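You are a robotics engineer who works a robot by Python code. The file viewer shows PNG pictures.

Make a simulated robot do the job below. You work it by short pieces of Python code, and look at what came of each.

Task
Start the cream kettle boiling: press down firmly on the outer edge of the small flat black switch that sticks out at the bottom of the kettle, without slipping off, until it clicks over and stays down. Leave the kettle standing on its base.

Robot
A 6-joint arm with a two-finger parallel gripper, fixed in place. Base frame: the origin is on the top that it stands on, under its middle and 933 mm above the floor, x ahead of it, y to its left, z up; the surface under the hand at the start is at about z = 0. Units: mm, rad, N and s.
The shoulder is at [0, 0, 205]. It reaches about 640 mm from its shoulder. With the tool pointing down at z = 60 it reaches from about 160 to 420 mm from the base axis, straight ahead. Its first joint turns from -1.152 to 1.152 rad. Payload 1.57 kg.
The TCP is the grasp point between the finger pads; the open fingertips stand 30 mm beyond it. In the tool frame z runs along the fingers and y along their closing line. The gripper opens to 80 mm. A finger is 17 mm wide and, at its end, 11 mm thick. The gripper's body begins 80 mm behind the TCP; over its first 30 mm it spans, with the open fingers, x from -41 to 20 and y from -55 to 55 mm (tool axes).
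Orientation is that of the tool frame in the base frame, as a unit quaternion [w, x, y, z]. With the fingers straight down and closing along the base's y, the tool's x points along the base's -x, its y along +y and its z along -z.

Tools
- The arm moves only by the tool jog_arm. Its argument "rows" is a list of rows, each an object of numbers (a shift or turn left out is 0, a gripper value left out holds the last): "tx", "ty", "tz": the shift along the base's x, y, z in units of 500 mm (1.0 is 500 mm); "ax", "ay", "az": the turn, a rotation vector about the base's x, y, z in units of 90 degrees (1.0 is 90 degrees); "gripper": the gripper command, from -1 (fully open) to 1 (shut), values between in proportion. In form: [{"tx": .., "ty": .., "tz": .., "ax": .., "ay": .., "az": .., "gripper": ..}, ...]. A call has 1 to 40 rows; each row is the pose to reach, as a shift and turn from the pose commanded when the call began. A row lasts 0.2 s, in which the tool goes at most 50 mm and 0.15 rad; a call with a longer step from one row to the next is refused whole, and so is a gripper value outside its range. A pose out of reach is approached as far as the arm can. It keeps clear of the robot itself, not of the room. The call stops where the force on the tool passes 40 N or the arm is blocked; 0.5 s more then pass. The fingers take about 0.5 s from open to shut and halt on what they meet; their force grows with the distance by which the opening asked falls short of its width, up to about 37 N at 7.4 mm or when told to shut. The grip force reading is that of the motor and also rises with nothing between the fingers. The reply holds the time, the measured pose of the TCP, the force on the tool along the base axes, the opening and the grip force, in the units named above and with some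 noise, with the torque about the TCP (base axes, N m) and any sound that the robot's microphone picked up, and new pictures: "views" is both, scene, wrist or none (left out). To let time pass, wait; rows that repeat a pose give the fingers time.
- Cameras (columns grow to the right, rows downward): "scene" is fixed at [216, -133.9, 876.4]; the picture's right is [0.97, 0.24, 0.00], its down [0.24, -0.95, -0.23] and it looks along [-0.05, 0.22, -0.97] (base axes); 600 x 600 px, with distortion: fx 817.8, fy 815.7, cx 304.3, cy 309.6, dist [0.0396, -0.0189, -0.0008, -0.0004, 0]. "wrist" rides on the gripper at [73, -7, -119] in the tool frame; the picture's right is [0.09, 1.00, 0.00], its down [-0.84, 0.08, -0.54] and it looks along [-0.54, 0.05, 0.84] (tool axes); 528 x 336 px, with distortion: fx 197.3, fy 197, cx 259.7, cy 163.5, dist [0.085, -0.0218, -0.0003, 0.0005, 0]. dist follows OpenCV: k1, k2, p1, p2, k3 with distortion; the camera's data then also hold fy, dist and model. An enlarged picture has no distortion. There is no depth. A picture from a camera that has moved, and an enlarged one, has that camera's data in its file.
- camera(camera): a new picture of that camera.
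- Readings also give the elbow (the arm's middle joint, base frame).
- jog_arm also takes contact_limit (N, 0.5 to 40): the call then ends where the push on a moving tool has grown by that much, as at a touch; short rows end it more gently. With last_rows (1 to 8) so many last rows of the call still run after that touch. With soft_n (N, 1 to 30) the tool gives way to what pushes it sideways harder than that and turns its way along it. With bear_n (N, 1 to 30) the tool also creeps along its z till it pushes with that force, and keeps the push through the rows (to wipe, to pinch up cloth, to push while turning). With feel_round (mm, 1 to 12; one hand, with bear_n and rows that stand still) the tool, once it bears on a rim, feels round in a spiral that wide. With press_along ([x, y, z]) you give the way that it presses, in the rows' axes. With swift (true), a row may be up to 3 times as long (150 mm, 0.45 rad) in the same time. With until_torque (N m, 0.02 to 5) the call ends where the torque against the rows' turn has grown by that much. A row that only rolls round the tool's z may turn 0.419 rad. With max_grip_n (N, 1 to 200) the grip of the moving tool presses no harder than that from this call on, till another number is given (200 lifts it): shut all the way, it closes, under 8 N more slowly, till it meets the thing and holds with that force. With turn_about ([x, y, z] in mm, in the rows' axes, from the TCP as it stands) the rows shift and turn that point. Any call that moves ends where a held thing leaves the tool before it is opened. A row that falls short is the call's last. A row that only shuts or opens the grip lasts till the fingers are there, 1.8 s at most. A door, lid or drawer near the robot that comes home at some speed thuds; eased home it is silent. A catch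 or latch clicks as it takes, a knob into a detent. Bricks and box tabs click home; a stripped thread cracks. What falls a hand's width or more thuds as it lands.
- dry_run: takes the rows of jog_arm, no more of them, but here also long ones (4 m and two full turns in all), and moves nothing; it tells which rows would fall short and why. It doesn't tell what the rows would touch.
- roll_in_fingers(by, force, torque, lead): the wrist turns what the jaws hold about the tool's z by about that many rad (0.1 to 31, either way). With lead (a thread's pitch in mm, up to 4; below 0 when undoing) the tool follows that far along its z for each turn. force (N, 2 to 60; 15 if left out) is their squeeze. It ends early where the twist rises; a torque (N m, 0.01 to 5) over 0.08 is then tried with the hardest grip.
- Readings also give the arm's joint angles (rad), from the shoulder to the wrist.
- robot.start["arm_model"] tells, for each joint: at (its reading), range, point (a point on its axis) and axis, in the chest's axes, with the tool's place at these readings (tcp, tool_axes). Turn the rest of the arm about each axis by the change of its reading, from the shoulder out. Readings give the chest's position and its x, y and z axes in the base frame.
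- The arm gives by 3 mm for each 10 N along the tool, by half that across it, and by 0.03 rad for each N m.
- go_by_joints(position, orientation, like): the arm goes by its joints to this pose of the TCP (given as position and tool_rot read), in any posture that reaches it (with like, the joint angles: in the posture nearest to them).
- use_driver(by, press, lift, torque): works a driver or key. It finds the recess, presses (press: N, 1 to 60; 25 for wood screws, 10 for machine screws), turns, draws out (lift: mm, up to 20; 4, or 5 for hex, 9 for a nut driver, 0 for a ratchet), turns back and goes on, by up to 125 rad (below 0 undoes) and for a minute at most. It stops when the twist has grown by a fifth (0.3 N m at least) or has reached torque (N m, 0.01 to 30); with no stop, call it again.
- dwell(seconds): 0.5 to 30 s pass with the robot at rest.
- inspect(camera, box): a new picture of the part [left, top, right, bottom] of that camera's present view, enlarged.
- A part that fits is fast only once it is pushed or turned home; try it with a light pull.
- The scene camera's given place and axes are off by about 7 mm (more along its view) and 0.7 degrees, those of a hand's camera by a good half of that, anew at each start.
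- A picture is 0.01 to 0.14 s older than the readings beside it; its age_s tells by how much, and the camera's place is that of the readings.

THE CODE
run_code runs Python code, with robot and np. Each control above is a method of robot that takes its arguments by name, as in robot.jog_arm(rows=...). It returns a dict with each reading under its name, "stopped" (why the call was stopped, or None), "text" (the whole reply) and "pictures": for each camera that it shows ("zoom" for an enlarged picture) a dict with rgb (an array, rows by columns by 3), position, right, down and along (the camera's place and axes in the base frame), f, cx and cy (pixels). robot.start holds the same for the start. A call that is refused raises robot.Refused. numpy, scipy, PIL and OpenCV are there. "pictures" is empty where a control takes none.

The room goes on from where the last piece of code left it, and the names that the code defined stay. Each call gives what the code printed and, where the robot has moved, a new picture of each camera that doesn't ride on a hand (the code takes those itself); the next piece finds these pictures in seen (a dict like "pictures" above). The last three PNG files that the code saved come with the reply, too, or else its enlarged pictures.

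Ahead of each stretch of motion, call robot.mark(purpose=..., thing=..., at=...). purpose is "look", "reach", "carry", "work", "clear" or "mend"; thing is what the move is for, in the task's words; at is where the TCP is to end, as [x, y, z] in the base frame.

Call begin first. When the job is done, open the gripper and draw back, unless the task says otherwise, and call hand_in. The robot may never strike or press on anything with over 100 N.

Request:
begin()

```text
The code runs in /workdir/runs/start0.
time_s: 0.0
position: [190.5, 1.3, 268.8]
tool_rot: [-0.001, 0.0, 1.0, 0.0]
wrist_force: [0.3, 0.3, 0.0]
wrist_torque: [-0.02, 0.0, 0.01]
finger_gap: 80.0
finger_force: 0.1
joint angles: [-0.222, -0.11, 0.0, 1.545, 0.0, 1.707, 0.222]
elbow: [-1.7, 0.8, 436.0]
chest position: [0.4, -0.1, 205.6]
chest axes: [[1.0, 0.0, 0.0], [0.0, 1.0, 0.0], [0.0, 0.0, 1.0]]
at 0 s; pictures: scene
```

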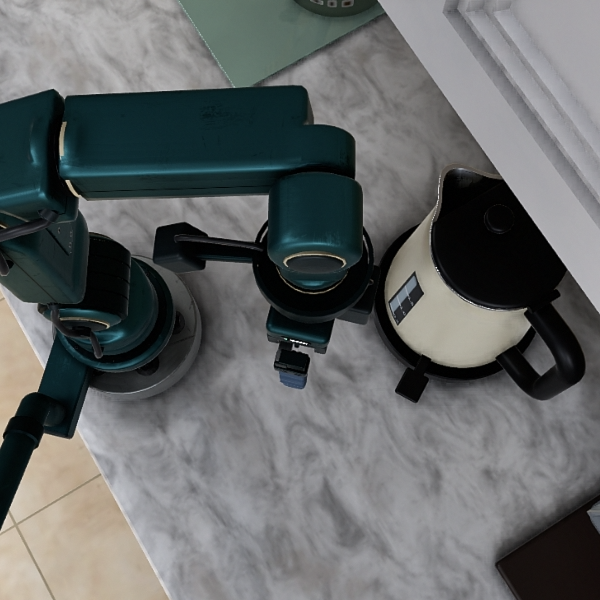

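```python
from PIL import Image
print(robot.start.keys())
print(robot.start['arm_model'])
s=robot.start['pictures']['scene']
print({k:v for k,v in s.items() if k!='rgb'})
z=robot.inspect(camera='scene',box=[360,310,480,430]); Z1=z['pictures']['zoom']
print({k:v for k,v in Z1.items() if k!='rgb'},Z1['rgb'].shape)
Image.fromarray(Z1['rgb']).save('z1.png')
z=robot.inspect(camera='scene',box=[340,150,600,410]); Z2=z['pictures']['zoom']
Image.fromarray(Z2['rgb']).save('z2.png')
w=robot.camera(camera='wrist'); W0=w['pictures']['wrist']
print({k:v for k,v in W0.items() if k!='rgb'})
Image.fromarray(W0['rgb']).resize((1056,672),Image.LANCZOS).save('w0.png')
```

```text
dict_keys(['stopped', 'text', 'time_s', 'position', 'tool_rot', 'wrist_force', 'wrist_torque', 'finger_gap', 'finger_force', 'joint angles', 'elbow', 'chest position', 'chest axes', 'pictures', 'arm_model'])
{'at': [-0.22183, -0.10996, 0.0, 1.54444, 0.0, 1.70693, 0.22131], 'range': [[-1.11701, 1.11701], [-1.46608, 2.05949], [0.0, 0.0], [0.03491, 2.56563], [-2.86234, 2.86234], [-2.00713, 2.00713], [-3.00197, 3.00197]], 'point': [[0.0, 0.0, -105.0], [0.0, 0.0, 0.0], [-7.3, -1.6, 67.6], [-1.5, -0.3, 228.0], [55.1, 12.4, 259.7], [191.0, 1.7, 277.5], [191.0, 1.7, 218.5]], 'axis': [[0.0, 0.0, -1.0], [-0.2201, 0.9755, 0.0], [0.0, 0.0, 0.0], [-0.2201, 0.9755, 0.0], [0.9664, 0.218, 0.1359], [-0.2201, 0.9755, 0.0001], [0.0002, 0.0001, -1.0]], 'slides': [False, False, False, False, False, False, False], 'tcp': [191.0, 1.7, 63.5], 'tool_axes': [[-1.0, -0.0006, -0.0002], [-0.0006, 1.0, 0.0001], [0.0002, 0.0001, -1.0]]}
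{'position': array([ 216. , -133.9,  876.4]), 'right': array([0.9704, 0.2413, 0.    ]), 'down': array([ 0.2351, -0.9453, -0.2261]), 'along': array([-0.0546,  0.2194, -0.9741]), 'f': 817.8, 'cx': 304.3, 'cy': 309.6, 'fy': 815.7, 'dist': array([ 0.0396, -0.0189, -0.0008, -0.0004,  0.    ]), 'model': 'radial', 'age_s': 0.018}
{'position': array([ 216. , -133.9,  876.4]), 'right': array([0.9704, 0.2413, 0.    ]), 'down': array([ 0.2351, -0.9453, -0.2261]), 'along': array([-0.0546,  0.2194, -0.9741]), 'f': 4082.2, 'cx': -276.9, 'cy': -2.2, 'age_s': 0.018} (600, 600, 3)
{'position': array([119.2,  -5.2, 387.4]), 'right': array([-9.260e-02,  9.957e-01,  2.000e-04]), 'down': array([0.8368, 0.0777, 0.5419]), 'along': array([ 0.5396,  0.0504, -0.8405]), 'f': 197.3, 'cx': 259.7, 'cy': 163.5, 'fy': 197.0, 'dist': array([ 0.085 , -0.0218, -0.0003,  0.0005,  0.    ]), 'model': 'radial', 'age_s': 0.034}
at 0 s; pictures: z1.png, z2.png, w0.png
```

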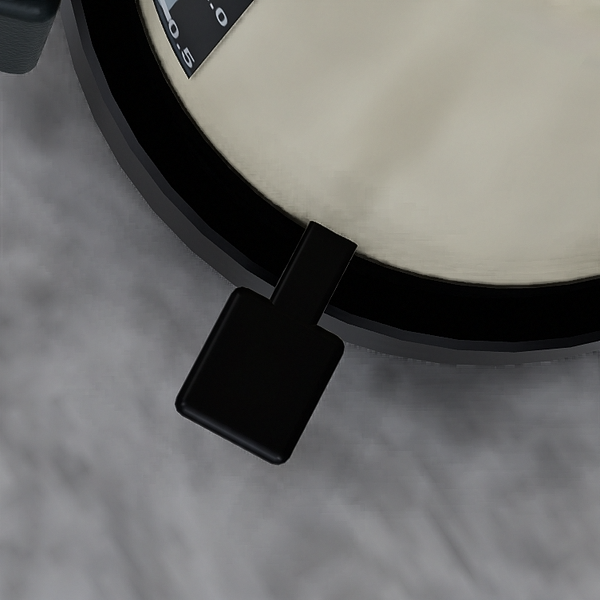

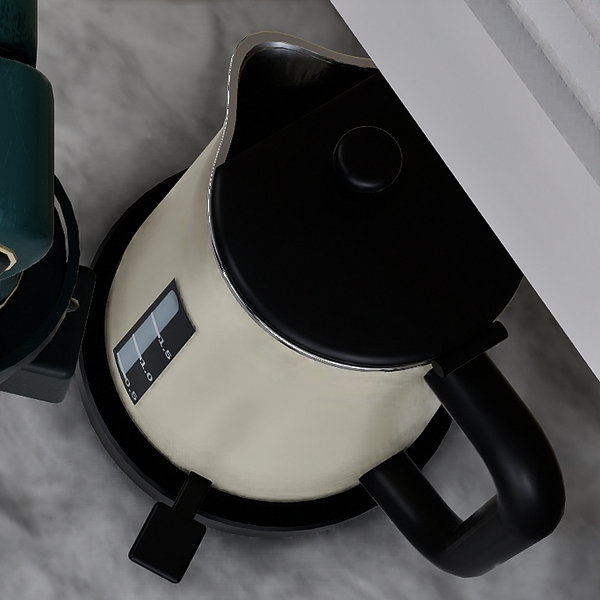

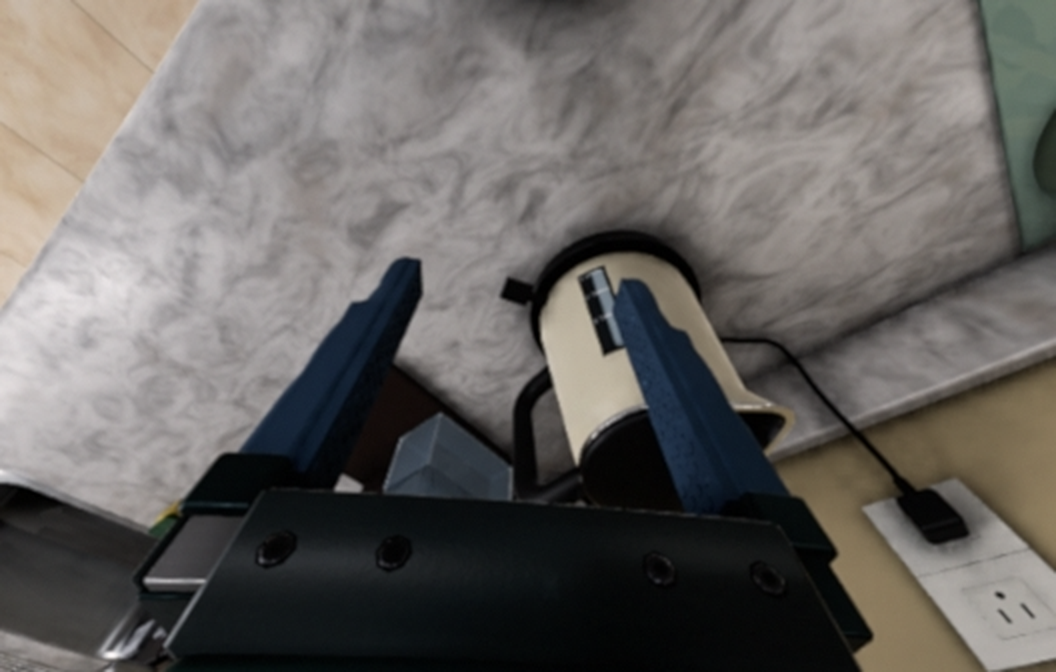

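```python
z=robot.inspect(camera='wrist',box=[230,115,300,175]); WZ=z['pictures']['zoom']
print({k:v for k,v in WZ.items() if k!='rgb'},WZ['rgb'].shape)
def gam(a,g=0.5): return (255*(a/255.)**g).astype(np.uint8)
Image.fromarray(gam(WZ['rgb'],0.7)).resize((WZ['rgb'].shape[1]*2,WZ['rgb'].shape[0]*2),Image.LANCZOS).save('wz.png')
z=robot.inspect(camera='scene',box=[380,340,450,410]); Z3=z['pictures']['zoom']
print({k:v for k,v in Z3.items() if k!='rgb'},Z3['rgb'].shape)
Image.fromarray(gam(Z3['rgb'])).save('z3.png')
z=robot.inspect(camera='wrist',box=[220,100,420,270]); WZ2=z['pictures']['zoom']
print({k:v for k,v in WZ2.items() if k!='rgb'},WZ2['rgb'].shape)
Image.fromarray(gam(WZ2['rgb'],0.7)).resize((WZ2['rgb'].shape[1]*2,WZ2['rgb'].shape[0]*2),Image.LANCZOS).save('wz2.png')
```

```text
{'position': array([119.2,  -5.2, 387.4]), 'right': array([-9.260e-02,  9.957e-01,  2.000e-04]), 'down': array([0.8368, 0.0777, 0.5419]), 'along': array([ 0.5396,  0.0504, -0.8405]), 'f': 1104.9, 'cx': 234.4, 'cy': 270.3, 'age_s': 0.034} (335, 528, 3)
{'position': array([ 216. , -133.9,  876.4]), 'right': array([0.9704, 0.2413, 0.    ]), 'down': array([ 0.2351, -0.9453, -0.2261]), 'along': array([-0.0546,  0.2194, -0.9741]), 'f': 6995.2, 'cx': -646.2, 'cy': -260.7, 'age_s': 0.018} (600, 600, 3)
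{'position': array([119.2,  -5.2, 387.4]), 'right': array([-9.260e-02,  9.957e-01,  2.000e-04]), 'down': array([0.8368, 0.0777, 0.5419]), 'along': array([ 0.5396,  0.0504, -0.8405]), 'f': 395.4, 'cx': 149.8, 'cy': 125.9, 'age_s': 0.034} (335, 528, 3)
at 0 s; pictures: wz.png, z3.png, wz2.png
```

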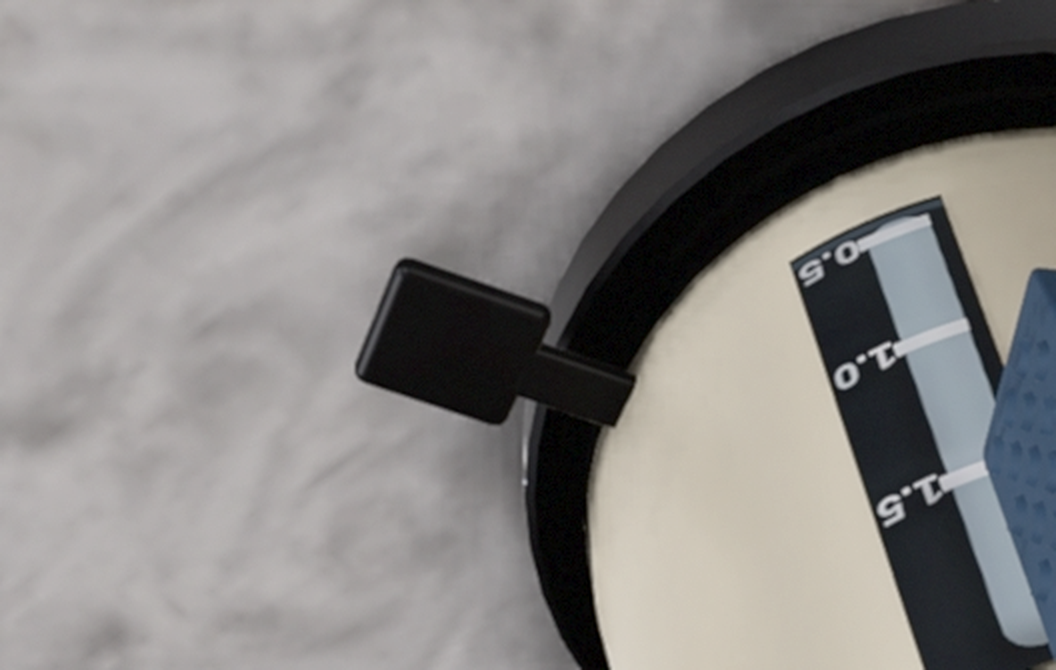

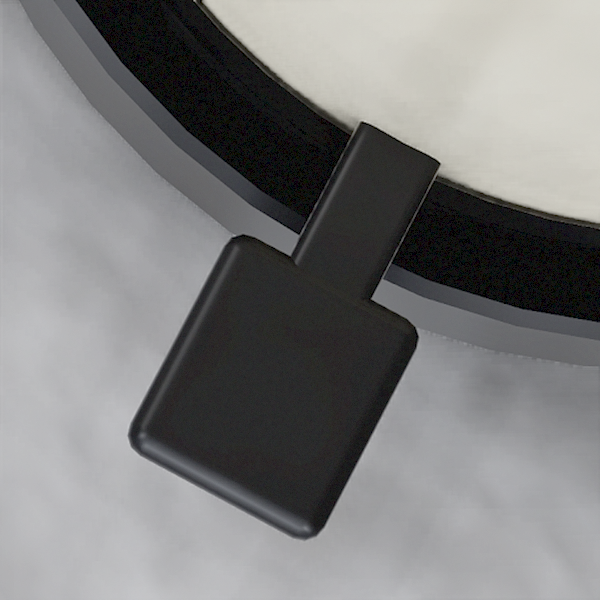

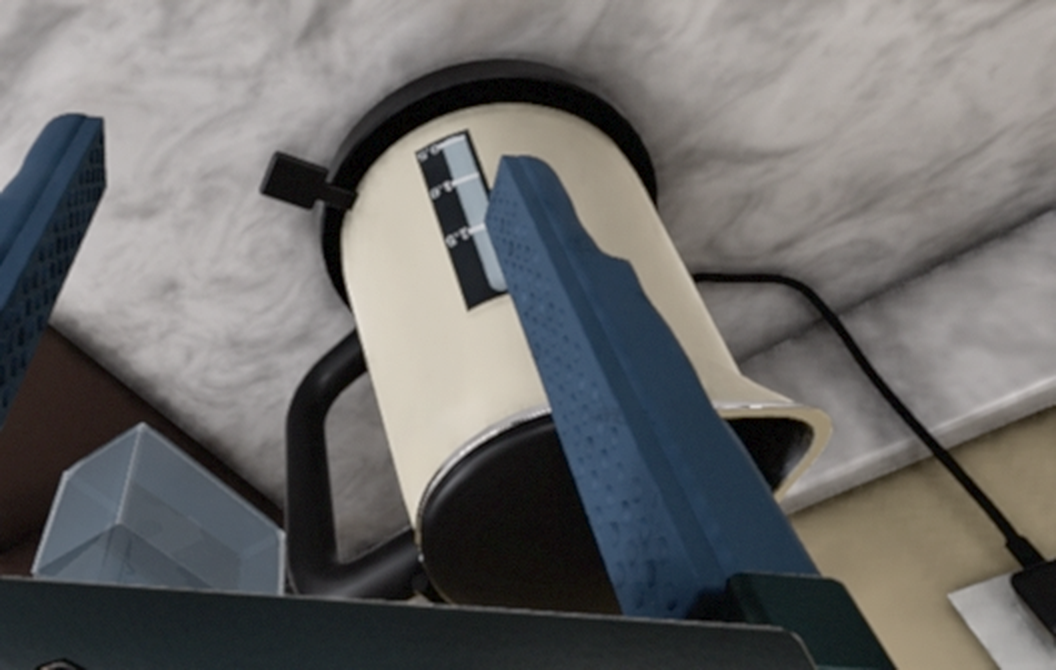

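```python
import cv2
def ray(p,u,v):
    if 'dist' in p:
        K=np.array([[p['f'],0,p['cx']],[0,p['fy'],p['cy']],[0,0,1]])
        x,y=cv2.undistortPoints(np.array([[[u,v]]],float),K,np.array(p['dist']))[0,0]
    else: x,y=(u-p['cx'])/p['f'],(v-p['cy'])/p['f']
    d=p['along']+x*p['right']+y*p['down']
    return np.array(p['position'],float),d/np.linalg.norm(d)
def tri(*rs):
    A=np.zeros((3,3));b=np.zeros(3)
    for o,d in rs:
        M=np.eye(3)-np.outer(d,d);A+=M;b+=M@o
    X=np.linalg.solve(A,b)
    return X,[float(np.linalg.norm(np.cross(X-o,d))) for o,d in rs]
def atz(r,z):
    o,d=r; return o+d*(z-o[2])/d[2]
np.set_printoptions(precision=2,suppress=True)
pairs={'ol':((135,440),(405,268)),'or':((315,532),(360,375)),'il':((240,236),(548,315)),'ir':((417,325),(498,424)),'sl':((362,122),(635,380)),'sr':((440,163),(614,427))}
SW={}
for k,(a,b) in pairs.items():
    X,e=tri(ray(Z3,*a),ray(WZ,b[0]/2,b[1]/2)); SW[k]=X; print(k,X,e)
# gauge corners
for a,b in [((134,405),(416,151)),((113,348),(468,130)),((195,331),(469,310))]:
    print('gauge',tri(ray(Z2,*a),ray(WZ2,b[0]/2,b[1]/2)))
for z in (160,180,200,220):
    pts=np.array([atz(ray(Z2,*p),z) for p in [(212,180),(211,230),(240,298),(290,345),(350,366),(420,362),(521,280)]])
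    pts2=np.array([atz(ray(WZ2,p[0]/2,p[1]/2),z) for p in [(548,411),(490,432),(440,475),(417,530),(425,580)]])
    for P in (pts,pts2):
        A=np.c_[2*P[:,:2],np.ones(len(P))];c=np.linalg.lstsq(A,(P[:,:2]**2).sum(1),rcond=None)[0]
        print(z,c[:2],np.sqrt(c[2]+c[0]**2+c[1]**2))
for z in (0,20,40):
    pts=np.array([atz(ray(Z2,*p),z) for p in [(105,320),(112,370),(140,428),(190,472),(260,498),(330,497),(430,420)]])
    pts2=np.array([atz(ray(WZ2,p[0]/2,p[1]/2),z) for p in [(342,250),(358,195),(410,133),(500,102),(580,120),(630,160)]])
    for P in (pts,pts2):
        A=np.c_[2*P[:,:2],np.ones(len(P))];c=np.linalg.lstsq(A,(P[:,:2]**2).sum(1),rcond=None)[0]
        print(z,c[:2],np.sqrt(c[2]+c[0]**2+c[1]**2))
```

```text
ol [281.47  -4.3   48.86] [3.8498877428024256, 3.8498877428023985]
or [304.67  -9.94  45.54] [3.2313261656473506, 3.2313261656473453]
il [287.57  21.36  51.04] [2.8671611788041216, 2.867161178804191]
ir [310.27  15.63  50.01] [2.3250907273734875, 2.325090727373468]
sl [298.46  37.9   51.84] [2.5446635311378727, 2.5446635311378745]
sr [308.69  35.58  50.67] [2.602594439828314, 2.602594439828275]
gauge (array([266.15,  57.69,  67.58]), [2.8284624237197344, 2.8284624237197264])
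gauge (array([250.98,  77.44,  75.66]), [1.8088675030105936, 1.8088675030106418])
gauge (array([275.96,  66.13, 171.33]), [1.3196342204581453, 1.3196342204582034])
160 [334.48 132.76] 64.1272202592533
160 [398.79 151.79] 79.69441338950654
180 [331.18 125.31] 62.3369572704417
180 [374.2  137.98] 72.68523015285707
200 [327.87 117.87] 60.546694281629335
200 [349.61 124.17] 65.6760469172848
220 [324.56 110.43] 58.75643129281601
220 [325.02 110.37] 58.666863681713494
0 [329.41 123.63] 83.09152770415022
0 [351.43 127.97] 85.84380870884556
20 [326.82 117.75] 81.19532670679357
20 [339.44 121.09] 81.41201682919676
40 [324.23 111.88] 79.29912570943691
40 [327.45 114.22] 76.98022494954766
at 0 s; pictures: none, as the robot has not moved
```

```python
z=robot.inspect(camera='scene',box=[240,280,360,400]); Z4=z['pictures']['zoom']
Image.fromarray(gam(Z4['rgb'],0.6)).save('z4.png')
z=robot.inspect(camera='wrist',box=[150,110,370,250]); WZ3=z['pictures']['zoom']
Image.fromarray(gam(WZ3['rgb'],0.6)).resize((1056,670),Image.LANCZOS).save('wz3.png')
print('handle low elbow',tri(ray(Z2,460,560),ray(WZ2,308/2,405/2)))
print('handle up elbow',tri(ray(Z2,535,505),ray(WZ2,312/2,580/2)))
from scipy.spatial.transform import Rotation as Rot
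def qR(q): return Rot.from_quat([q[1],q[2],q[3],q[0]])
R0=qR(robot.start['tool_rot']); P0=np.array(robot.start['position'])
inn=(SW['sl']+SW['sr']-SW['ol']-SW['or']); inn[2]=0; inn/=np.linalg.norm(inn); print(inn)
yaw=np.arctan2(-inn[0],inn[1]); print(np.degrees(yaw))
tilt=np.radians(16)
Rg=Rot.from_euler('z',yaw)*Rot.from_euler('x',tilt)*qR([0,0,1,0])
print(Rg.as_matrix())
edge=(SW['ol']+SW['or'])/2
tip=edge+7*inn+np.array([0,0,40]); Pg=tip-30*Rg.as_matrix()[:,2]; print(Pg)
def row(dp,rv=(0,0,0),g=None):
    r=dict(tx=dp[0]/500,ty=dp[1]/500,tz=dp[2]/500,ax=rv[0]/(np.pi/2),ay=rv[1]/(np.pi/2),az=rv[2]/(np.pi/2))
    r={k:float(v) for k,v in r.items()}
    if g is not None: r['gripper']=float(g)
    return r
rv=(Rg*R0.inv()).as_rotvec()
print(robot.dry_run(rows=[row(Pg-P0,rv),row(Pg-P0-[0,0,60],rv)])['text'])
```

```text
handle low elbow (array([415.46,  23.85,  75.31]), [3.235869983594601, 3.235869983594613])
handle up elbow (array([411.22,  26.84, 184.27]), [0.3833264699078816, 0.38332646990788527])
[0.23 0.97 0.  ]
-13.469593705163684
[[-0.97  0.22  0.06]
 [ 0.23  0.93  0.27]
 [ 0.    0.28 -0.96]]
[292.78  -8.35 116.04]
every row is in reach
at 0 s; pictures: scene, z4.png, wz3.png
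```

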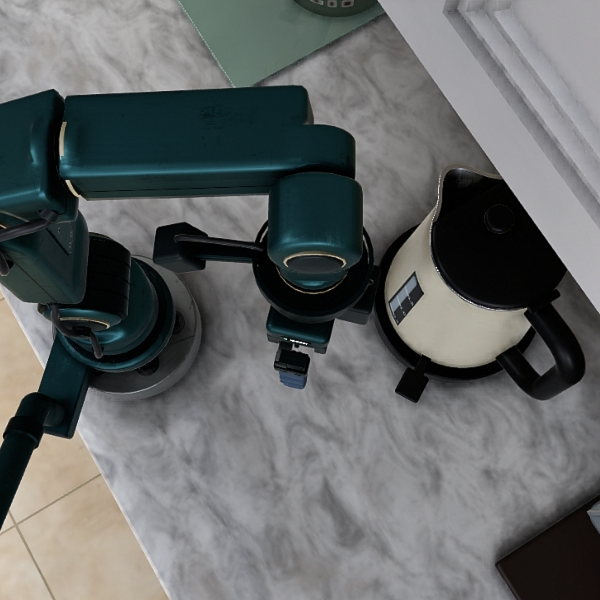

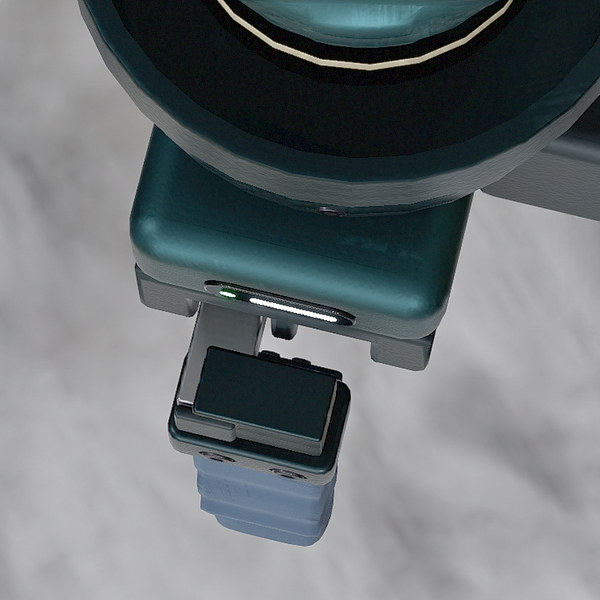

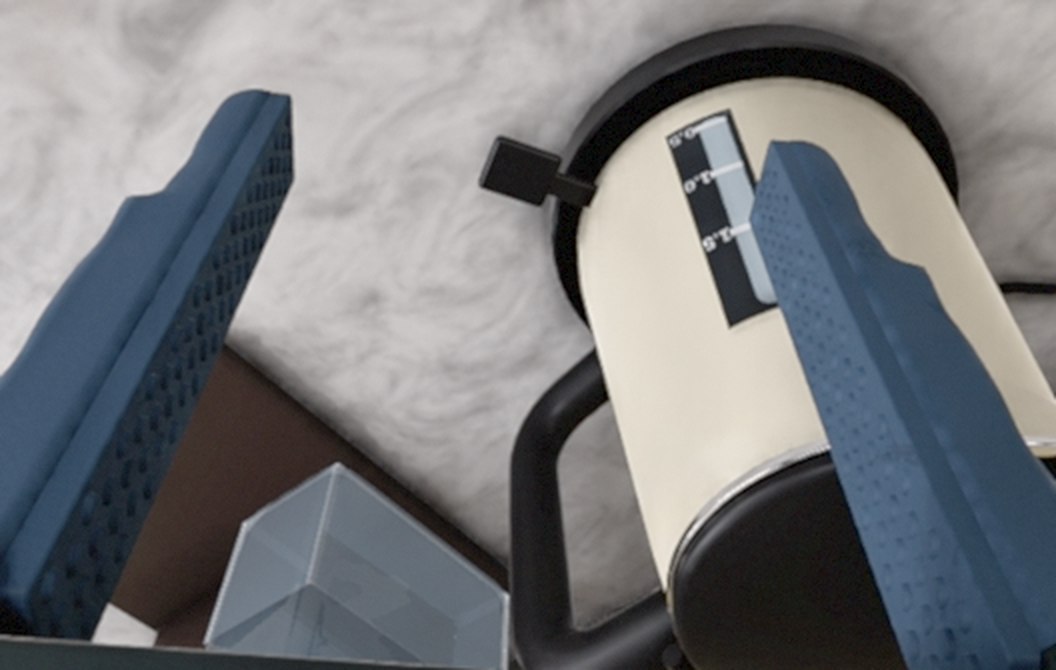

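```python
zt=Rg.as_matrix()[:,2]
tip=edge+7*inn+np.array([0,0,50]); Pg=tip-30*zt
robot.mark(purpose='reach',thing='kettle switch',at=[float(v) for v in Pg])
N=9
sm=lambda t:3*t*t-2*t**3
rows=[row((Pg-P0)*sm(i/N),rv*sm(min(1,i/(N-1))),min(1,-1+2*i/4)) for i in range(1,N+1)]
r=robot.jog_arm(rows=rows,views='wrist'); print(r['text'])
W1=r['pictures']['wrist']
Image.fromarray(gam(W1['rgb'],0.7)).resize((1056,672),Image.LANCZOS).save('w1.png')
z=robot.inspect(camera='wrist',box=[200,70,340,160]); WZ4=z['pictures']['zoom']
print({k:v for k,v in WZ4.items() if k!='rgb'})
Image.fromarray(gam(WZ4['rgb'],0.6)).resize((WZ4['rgb'].shape[1]*2,WZ4['rgb'].shape[0]*2),Image.LANCZOS).save('wz4.png')
def proj(p,X):
    d=np.array(X)-p['position']; zc=d@p['along']
    return np.array([p['cx']+p['f']*(d@p['right'])/zc,p['cy']+p['f']*(d@p['down'])/zc])
for k in SW: print(k,proj(WZ4,SW[k])*2)
```

```text
time_s: 2.4
position: [293.4, -8.3, 125.6]
tool_rot: [0.017, 0.115, 0.984, 0.137]
wrist_force: [0.2, -0.6, -0.4]
wrist_torque: [0.03, -0.02, -0.02]
finger_gap: 0.0
finger_force: 26.0
joint angles: [0.093, 0.38, 0.0, 1.648, 0.311, 1.091, 0.0]
elbow: [103.6, -11.0, 409.3]
joints allow a turn about the tool's z of: [2.967, -2.967]
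chest position: [0.4, -0.1, 205.6]
chest axes: [[1.0, 0.0, 0.0], [0.0, 1.0, 0.0], [0.0, 0.0, 1.0]]
{'position': array([213.5, -27.6, 237.8]), 'right': array([0.13, 0.95, 0.27]), 'down': array([ 0.8 , -0.27,  0.54]), 'along': array([ 0.59,  0.14, -0.79]), 'f': 746.2, 'cx': 226.3, 'cy': 347.7, 'age_s': 0.046}
ol [296.62 271.15]
or [285.26 432.23]
il [494.83 277.17]
ir [472.94 437.19]
sl [618.63 327.62]
sr [605.29 395.66]
at 2 s; pictures: scene, w1.png, wz4.png
```

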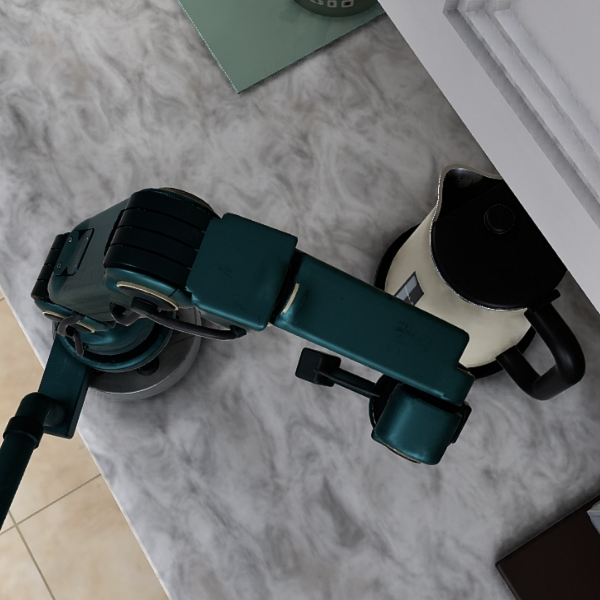

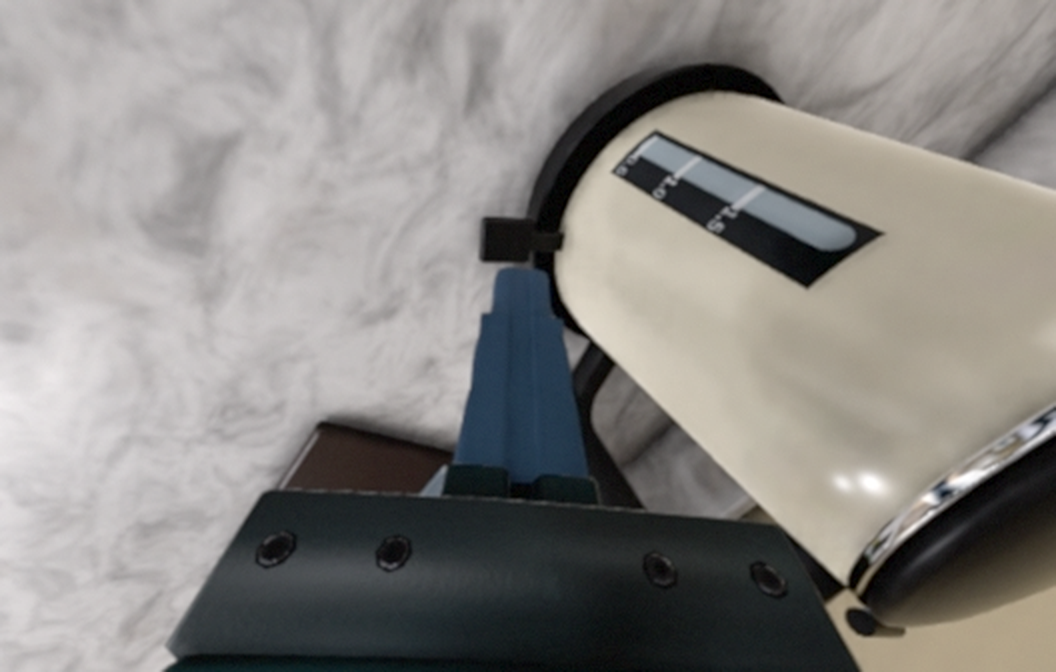

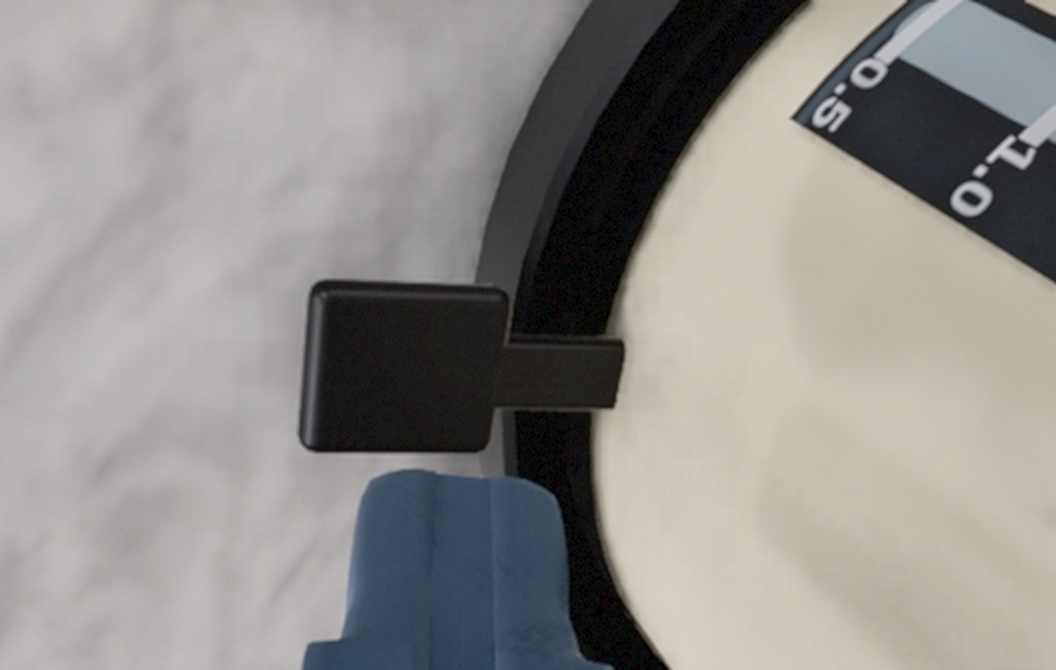

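```python
p3={'ol':(314,286),'or':(304,447),'il':(507,292),'ir':(486,450),'sl':(625,343),'sr':(615,408)}
S2={}
for k,(a,b) in pairs.items():
    c=p3[k]
    X,e=tri(ray(WZ,b[0]/2,b[1]/2),ray(WZ4,c[0]/2,c[1]/2))
    X2,e2=tri(ray(Z3,*a),ray(WZ4,c[0]/2,c[1]/2))
    print(k,X,np.round(e,1),X2,np.round(e2,1),atz(ray(WZ4,c[0]/2,c[1]/2),49),atz(ray(Z3,*a),49))
Rn=qR(r['tool_rot']).as_matrix();Pn=np.array(r['position'])
for t in [(8.5,0,30),(8.5,-11,30),(8.5,11,30),(0,0,30),(-8.5,0,30)]:
    X=Pn+Rn@np.array(t); print(t,X,proj(WZ4,X)*2,proj(WZ4,X-[0,0,50])*2)
R0m=R0.as_matrix()
for t in [(8.5,-40,30),(-8.5,-40,30),(8.5,40,30),(-8.5,40,30)]:
    print(t,proj(WZ3,P0+R0m@np.array(t))*2)
```

```text
ol [288.55  -0.7   36.97] [0.2 0.2] [279.58  -6.74  59.59] [2.8 2.8] [283.87  -2.47  49.  ] [280.18  -8.01  49.  ]
or [312.85  -6.8   33.82] [0.4 0.4] [303.08 -11.42  53.65] [2.8 2.8] [305.87  -8.16  49.  ] [303.22 -13.53  49.  ]
il [293.42  25.09  41.88] [0.3 0.3] [285.48  17.97  62.78] [1.6 1.6] [290.81  23.33  49.  ] [287.05  18.89  49.  ]
ir [315.04  18.42  44.32] [0.7 0.7] [308.55  13.6   58.16] [1.7 1.7] [313.29  17.51  49.  ] [309.8   13.52  49.  ]
sl [304.96  41.92  42.07] [0.5 0.5] [296.71  34.29  61.46] [1. 1.] [302.27  39.68  49.  ] [298.3   35.91  49.  ]
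sr [314.2   39.25  43.29] [0.6 0.6] [306.83  32.56  59.28] [1.4 1.4] [311.85  37.47  49.  ] [308.41  33.3   49.  ]
(8.5, 0, 30) [287.08   1.63  96.73] [445.07 451.9 ] [344.71 296.52]
(8.5, -11, 30) [284.64  -8.67  93.72] [342.3  443.19] [262.17 289.12]
(8.5, 11, 30) [289.51  11.93  99.73] [547.15 460.55] [426.8  303.88]
(0, 0, 30) [295.35  -0.33  96.74] [438.26 523.31] [341.48 357.54]
(-8.5, 0, 30) [303.62  -2.3   96.76] [431.81 590.83] [338.39 415.87]
(8.5, -40, 30) [289.01  71.04]
(-8.5, -40, 30) [293.15 162.74]
(8.5, 40, 30) [766.12 112.46]
(-8.5, 40, 30) [744.38 199.75]
at 2 s; pictures: none, as the robot has not moved
```

```python
from scipy.optimize import least_squares
def projd(p,X):
    d=np.atleast_2d(X)-p['position']; zc=d@p['along']; x=(d@p['right'])/zc; y=(d@p['down'])/zc
    if 'dist' in p:
        k1,k2,p1,p2,k3=p['dist']; r2=x*x+y*y; g=1+k1*r2+k2*r2*r2
        x,y=x*g+2*p1*x*y+p2*(r2+2*x*x),y*g+p1*(r2+2*y*y)+2*p2*x*y
        x=np.where((r2<3)&(zc>0),x,-99)
    return np.c_[p['cx']+p['f']*x,p['cy']+p.get('fy',p['f'])*y]
xs=np.arange(50,560,1.);ys=np.arange(-300,400,1.)
GX,GY=np.meshgrid(xs,ys);G=np.c_[GX.ravel(),GY.ravel(),0*GX.ravel()]
def rect(p):
    uv=projd(p,G).astype(np.float32)
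    return cv2.remap(p['rgb'],uv[:,0].reshape(GX.shape),uv[:,1].reshape(GX.shape),cv2.INTER_CUBIC)
S0=robot.start['pictures']['scene']
RS,RW0,RW1=rect(S0),rect(W0),rect(W1)
Image.fromarray(np.hstack([RS,RW0,RW1])[::-1]).save('rect.png')
def prep(a):
    g=cv2.cvtColor(a,cv2.COLOR_RGB2GRAY).astype(np.float32)
    ok=(g>55)&((a.max(2).astype(int)-a.min(2))<20)
    return cv2.GaussianBlur(g,(0,0),1.6)-cv2.GaussianBlur(g,(0,0),8),cv2.erode(ok.astype(np.uint8),np.ones((15,15)))
def match(A,B,h=22,s=20):
    (a,oa),(b,ob)=prep(A),prep(B);out=[]
    for i in range(h+s,a.shape[0]-h-s,22):
        for j in range(h+s,a.shape[1]-h-s,22):
            if oa[i-h:i+h+1,j-h:j+h+1].mean()<.98 or ob[i-h:i+h+1,j-h:j+h+1].mean()<.98: continue
            m=cv2.matchTemplate(b[i-h-s:i+h+s+1,j-h-s:j+h+s+1],a[i-h:i+h+1,j-h:j+h+1],cv2.TM_CCOEFF_NORMED)
            y,x=np.unravel_index(m.argmax(),m.shape)
            if m.max()<.8 or min(x,y)==0 or max(x,y)==2*s: continue
            dx=.5*(m[y,x-1]-m[y,x+1])/(m[y,x-1]-2*m[y,x]+m[y,x+1]);dy=.5*(m[y-1,x]-m[y+1,x])/(m[y-1,x]-2*m[y,x]+m[y+1,x])
            out.append((np.array([xs[j],ys[i],0]),np.array([xs[j]+x-s+dx,ys[i]+y-s+dy,0])))
    return out
M=[(0,1,match(RS,RW0)),(0,2,match(RS,RW1)),(1,2,match(RW0,RW1))]
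print([len(m[2]) for m in M])
cams=[S0,W0,W1]
CR=[np.c_[c['right'],c['down'],c['along']] for c in cams]
def fix(i,d,x):
    e=x[0:6] if i==0 else x[6:12]+x[6+6*i:12+6*i]
    return cams[i]['position']+CR[i]@e[:3], Rot.from_rotvec(CR[i]@e[3:]).apply(d)
tips=[(1,ray(WZ3,290/2,96/2)[1],P0,R0m,(1,-40)),(1,ray(WZ3,294/2,178/2)[1],P0,R0m,(-1,-40)),(1,ray(WZ3,771/2,141/2)[1],P0,R0m,(1,40)),(1,ray(WZ3,750/2,218/2)[1],P0,R0m,(-1,40)),(2,ray(WZ4,463/2,476/2)[1],Pn,Rn,(1,0))]
def swp(x):
    o={}
    for k,(a,b) in pairs.items():
        c=p3[k]
        rs=[fix(0,ray(Z3,*a)[1],x),fix(1,ray(WZ,b[0]/2,b[1]/2)[1],x),fix(2,ray(WZ4,c[0]/2,c[1]/2)[1],x)]
        o[k]=(tri(*rs)[0],rs)
    return o
def res(x):
    o=[x[:3]/[5,5,8],x[3:6]/.009,x[6:9]/3,x[9:12]/.005,x[12:15]/.5,x[15:18]/.002,x[18:21]/.5,x[21:24]/.002,[x[24]/1.5,x[25]/1.5]]
    for i,j,m in M:
        if not m: continue
        A=np.array([a for a,b in m]);B=np.array([b for a,b in m]);Q=[]
        for c,Pp in((i,A),(j,B)):
            oo,d=fix(c,Pp-cams[c]['position'],x);Q.append(oo+d*((x[24]-oo[2])/d[:,2])[:,None])
        o.append((Q[0]-Q[1])[:,:2].ravel()/.8)
    for i,d,P,Rm,(sx,y) in tips:
        oo,dd=fix(i,d,x);o.append(np.cross(P+Rm@[sx*(8+x[25]),y,30]-oo,dd)/.7)
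    for k,(X,rs) in swp(x).items():
        for oo,dd in rs:o.append(np.cross(X-oo,dd)/(.4 if k[0]=='s' else .9))
    return np.concatenate(o)
sol=least_squares(res,np.zeros(26),loss='soft_l1',x_scale='jac');x=sol.x
print(x[:3],np.degrees(x[3:6]),x[6:9],np.degrees(x[9:12]),x[24:],np.sqrt((sol.fun**2).mean()))
S2={k:v[0] for k,v in swp(x).items()}
for k in S2:print(k,S2[k])
```

```text
[97, 51, 33]
[ 3.21  5.5  11.8 ] [0.42 0.29 0.19] [-0.84 -4.22 -0.56] [-0.48 -0.05 -0.57] [-1.15 -0.15] 0.4130609573424265
ol [286.75  -2.47  36.37]
or [309.88  -8.35  35.75]
il [293.46  24.16  36.98]
ir [316.08  17.96  38.5 ]
sl [304.76  41.13  37.73]
sr [314.83  38.68  37.79]
at 2 s; pictures: rect.png
```

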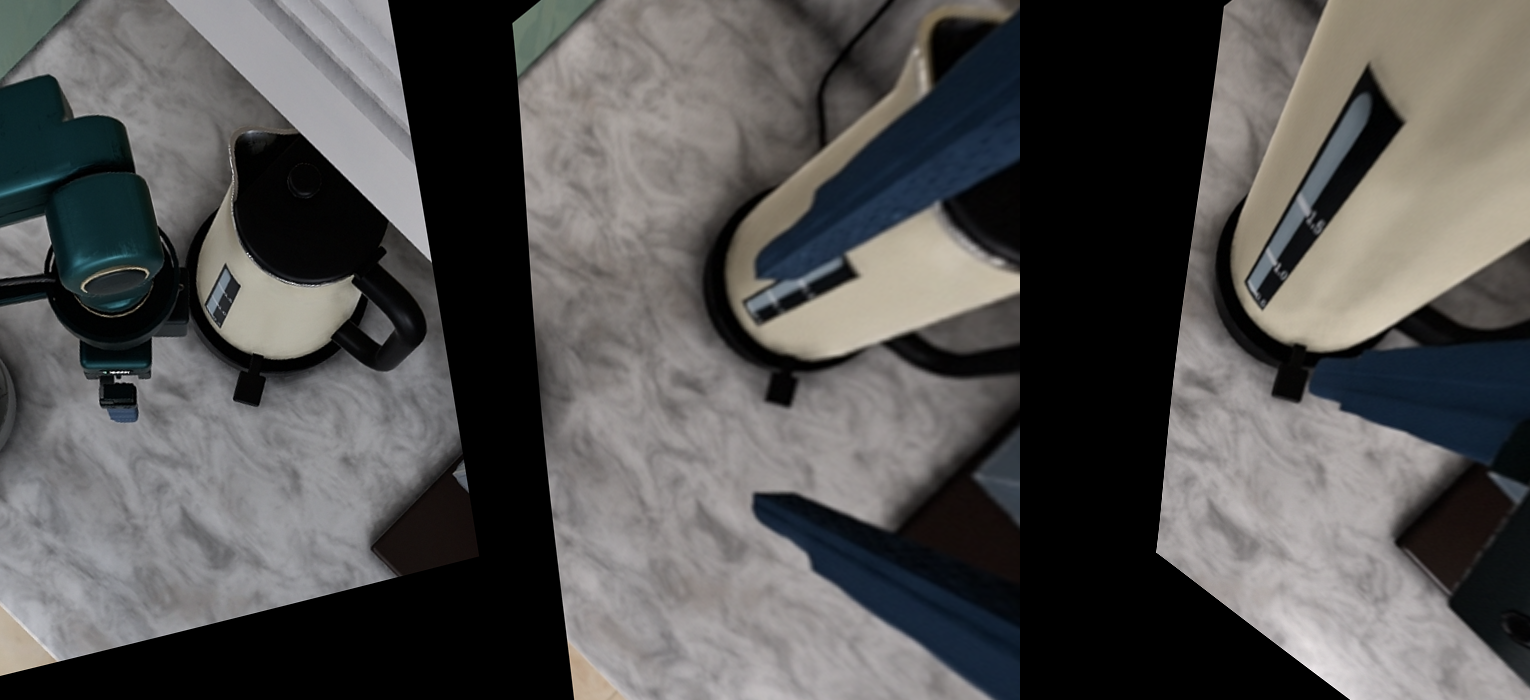

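```python
edge=(S2['ol']+S2['or'])/2
inn=(S2['sl']+S2['sr'])/2-edge; inn[2]=0; inn/=np.linalg.norm(inn)
tip=edge+9.5*inn; tip[2]=47
P1=tip-30*zt; print(P1)
robot.mark(purpose='reach',thing='kettle switch',at=[float(v) for v in P1])
N=4
r=robot.jog_arm(rows=[row((P1-Pg)*sm(i/N)) for i in range(1,N+1)],views='wrist'); print(r['text'])
W2=r['pictures']['wrist']
Image.fromarray(gam(W2['rgb'],0.7)).resize((1056,672),Image.LANCZOS).save('w2.png')
def wz(name,box=[210,100,330,176]):
    z=robot.inspect(camera='wrist',box=box)['pictures']['zoom']
    Image.fromarray(gam(z['rgb'],0.6)).resize((z['rgb'].shape[1]*2,z['rgb'].shape[0]*2),Image.LANCZOS).save(name); return z
WZ5=wz('wz5.png')
def projc(p,X):
    C=np.c_[p['right'],p['down'],p['along']]
    d=Rot.from_rotvec(C@x[9:12]).inv().apply(X-(p['position']+C@x[6:9]))
    return proj(p,p['position']+d)
for k in S2: print(k,projc(WZ5,S2[k])*2)
```

```text
[298.72  -4.25  75.84]
time_s: 3.6
position: [299.0, -2.9, 75.0]
tool_rot: [0.016, 0.115, 0.984, 0.137]
wrist_force: [1.0, 0.4, 0.5]
wrist_torque: [0.02, -0.01, 0.01]
finger_gap: 0.0
finger_force: 26.0
joint angles: [0.079, 0.506, 0.0, 1.724, 0.353, 0.897, -0.065]
elbow: [129.9, -11.7, 391.4]
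joints allow a turn about the tool's z of: [2.967, -2.793]
chest position: [0.4, -0.1, 205.6]
chest axes: [[1.0, 0.0, 0.0], [0.0, 1.0, 0.0], [0.0, 0.0, 1.0]]
ol [335.35 228.14]
or [314.37 444.76]
il [609.16 230.3 ]
ir [572.51 445.15]
sl [773.91 294.56]
sr [753.6  383.82]
at 4 s; pictures: scene, w2.png, wz5.png
```

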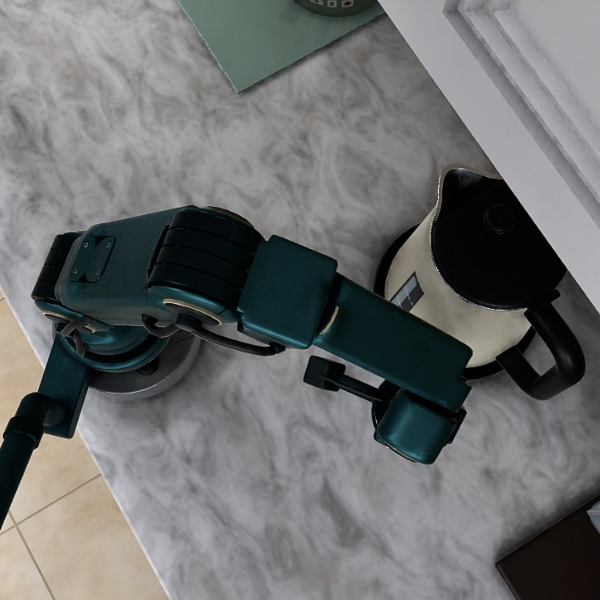

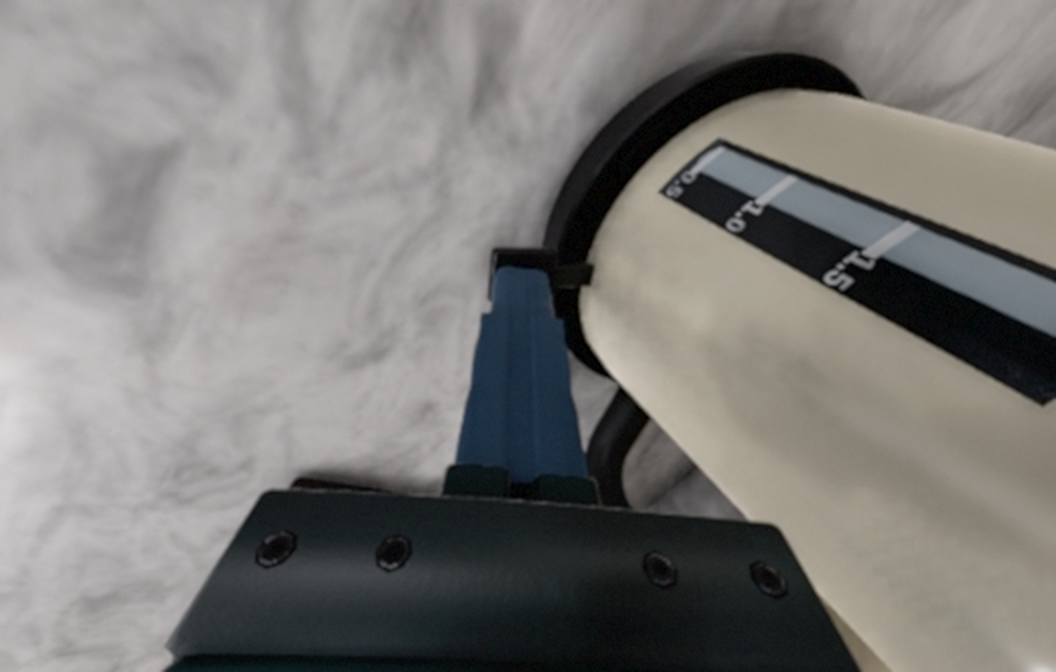

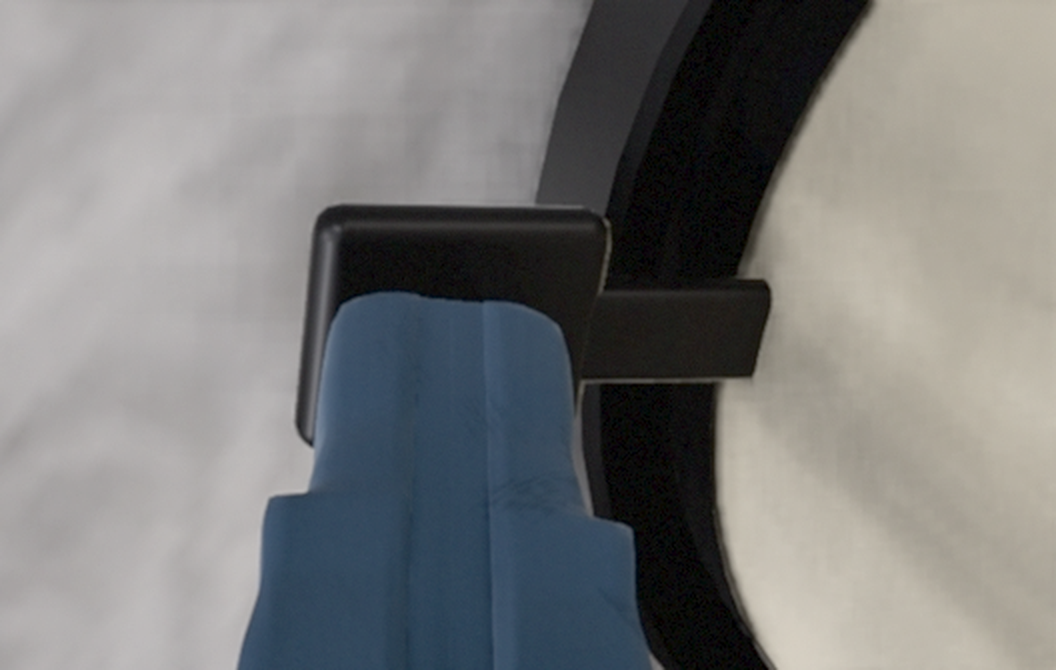

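```python
robot.mark(purpose='work',thing='kettle switch',at=[float(v) for v in P1-[0,0,22]])
ds=[3,5.5]+list(np.arange(7,27,1.5))
r=robot.jog_arm(rows=[row([0,0,-d]) for d in ds],contact_limit=12,views='wrist'); print(r['text'])
W3=r['pictures']['wrist']
Image.fromarray(gam(W3['rgb'],0.7)).resize((1056,672),Image.LANCZOS).save('w3.png')
WZ6=wz('wz6.png')
for k in S2: print(k,projc(WZ6,S2[k])*2)
```

```text
time_s: 6.9
position: [299.1, -4.8, 60.1]
tool_rot: [0.017, 0.114, 0.984, 0.137]
wrist_force: [0.2, -0.7, 1.7]
wrist_torque: [0.01, 0.01, 0.01]
finger_gap: 0.0
finger_force: 26.7
joint angles: [0.08, 0.548, 0.0, 1.745, 0.372, 0.838, -0.094]
elbow: [139.3, -8.6, 383.6]
joints allow a turn about the tool's z of: [2.967, -2.793]
chest position: [0.4, -0.1, 205.6]
chest axes: [[1.0, 0.0, 0.0], [0.0, 1.0, 0.0], [0.0, 0.0, 1.0]]
heard: click
stopped in row 14: the force on the tool changed by as much as was asked; the commanded pose now lies on the row's line, as far along as the tool got
ol [377.4  306.72]
or [351.51 532.51]
il [669.85 305.41]
ir [626.59 530.21]
sl [843.26 370.37]
sr [819.3 463.3]
at 7 s; pictures: scene, w3.png, wz6.png
```

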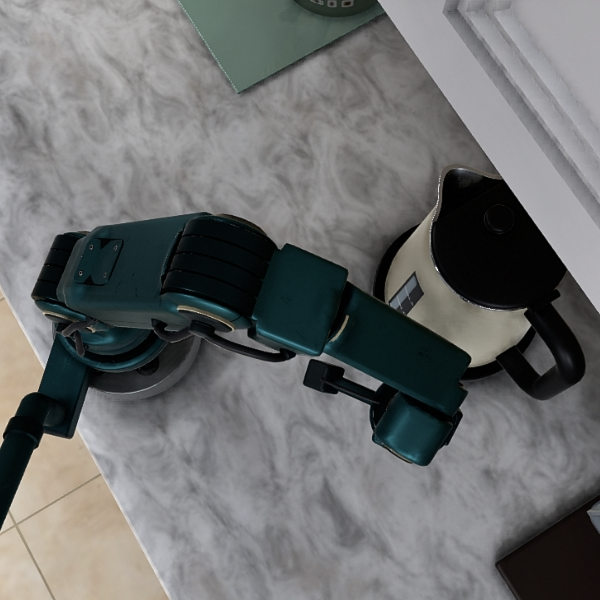

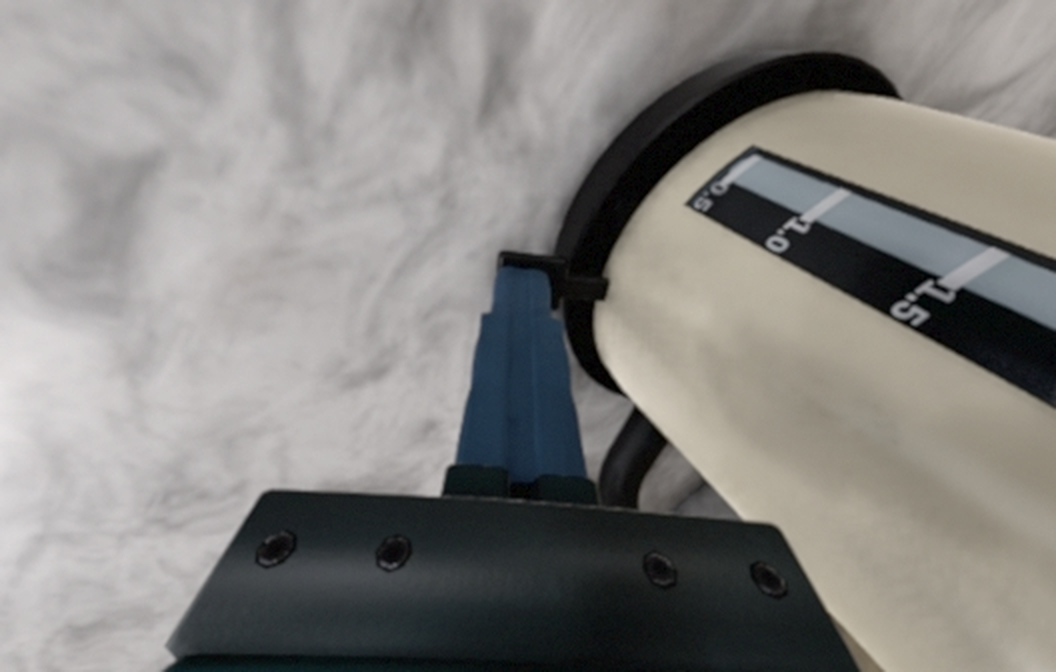

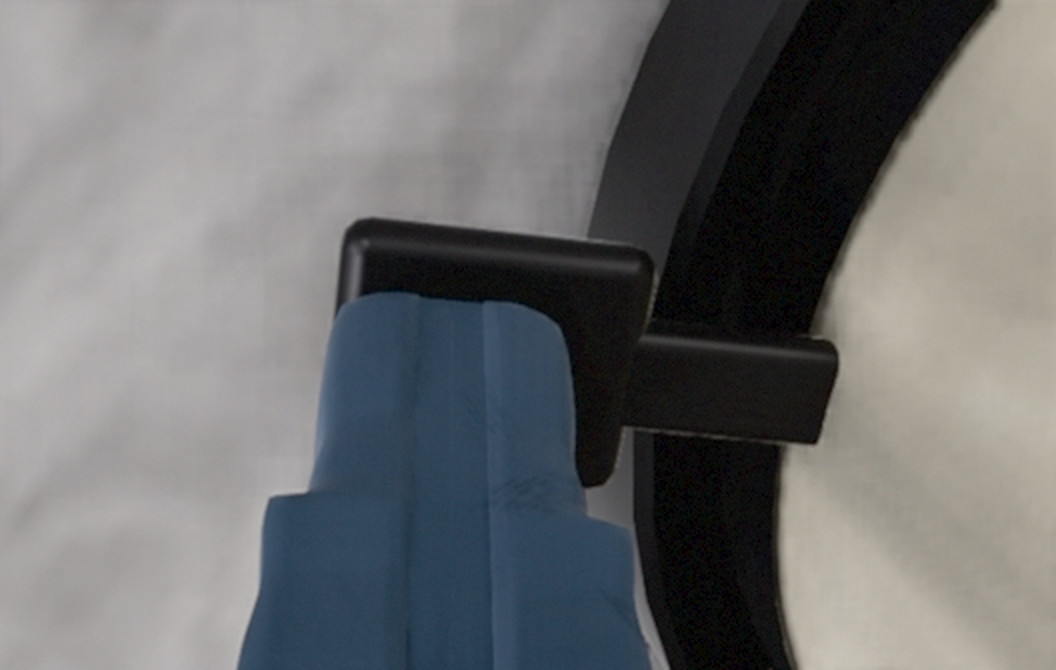

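```python
Pc=np.array(r['position']); Pe=np.array([215,-25,200.])
robot.mark(purpose='clear',thing='kettle switch',at=[float(v) for v in Pe])
N=9; C1=np.array([-3,-15,75.]); D=Pe-Pc
rows=[]
for i in range(1,N+1):
    t=sm(i/N); u=sm(np.clip((i-3)/(N-3),0,1))
    rows.append(row(2*t*(1-t)*C1+t*t*D,-rv*u,1-2*np.clip((i-4)/4,0,1)))
r=robot.jog_arm(rows=rows,views='wrist'); print(r['text'])
Z7=robot.inspect(camera='scene',box=[380,340,450,410])['pictures']['zoom']
Image.fromarray(np.hstack([gam(Z3['rgb']),gam(Z7['rgb'])])).save('z7.png')
Z8=robot.inspect(camera='scene',box=[340,150,600,410])['pictures']['zoom']
Image.fromarray(np.hstack([Z2['rgb'],Z8['rgb']])).save('z8.png')
W4=r['pictures']['wrist']; c=projd(W4,edge+25*inn)[0]
WZ7=wz('wz7.png',[int(c[0]-50),int(c[1]-32),int(c[0]+50),int(c[1]+32)])
im=cv2.resize(gam(WZ7['rgb'],0.6),None,fx=2,fy=2,interpolation=cv2.INTER_CUBIC)
for k in S2:
    p=projc(WZ7,S2[k])*2; print(k,p); cv2.circle(im,tuple(int(v) for v in p),4,(255,0,0),-1)
Image.fromarray(im).save('wz7.png')
```

```text
time_s: 9.1
position: [215.0, -23.7, 199.4]
tool_rot: [0.001, 0.001, 1.0, 0.0]
wrist_force: [-0.9, 0.6, 0.7]
wrist_torque: [-0.02, 0.03, 0.0]
finger_gap: 80.1
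finger_force: 0.0
joint angles: [-0.075, -0.021, 0.0, 1.81, 0.0, 1.353, 0.075]
elbow: [20.7, 0.3, 431.3]
joints allow a turn about the tool's z of: [2.793, -2.967]
chest position: [0.4, -0.1, 205.6]
chest axes: [[1.0, 0.0, 0.0], [0.0, 1.0, 0.0], [0.0, 0.0, 1.0]]
ol [421.97 240.91]
or [366.57 363.28]
il [586.96 296.68]
ir [525.49 419.78]
sl [681.22 370.51]
sr [653.93 422.24]
at 9 s; pictures: scene, z7.png, z8.png, wz7.png
```

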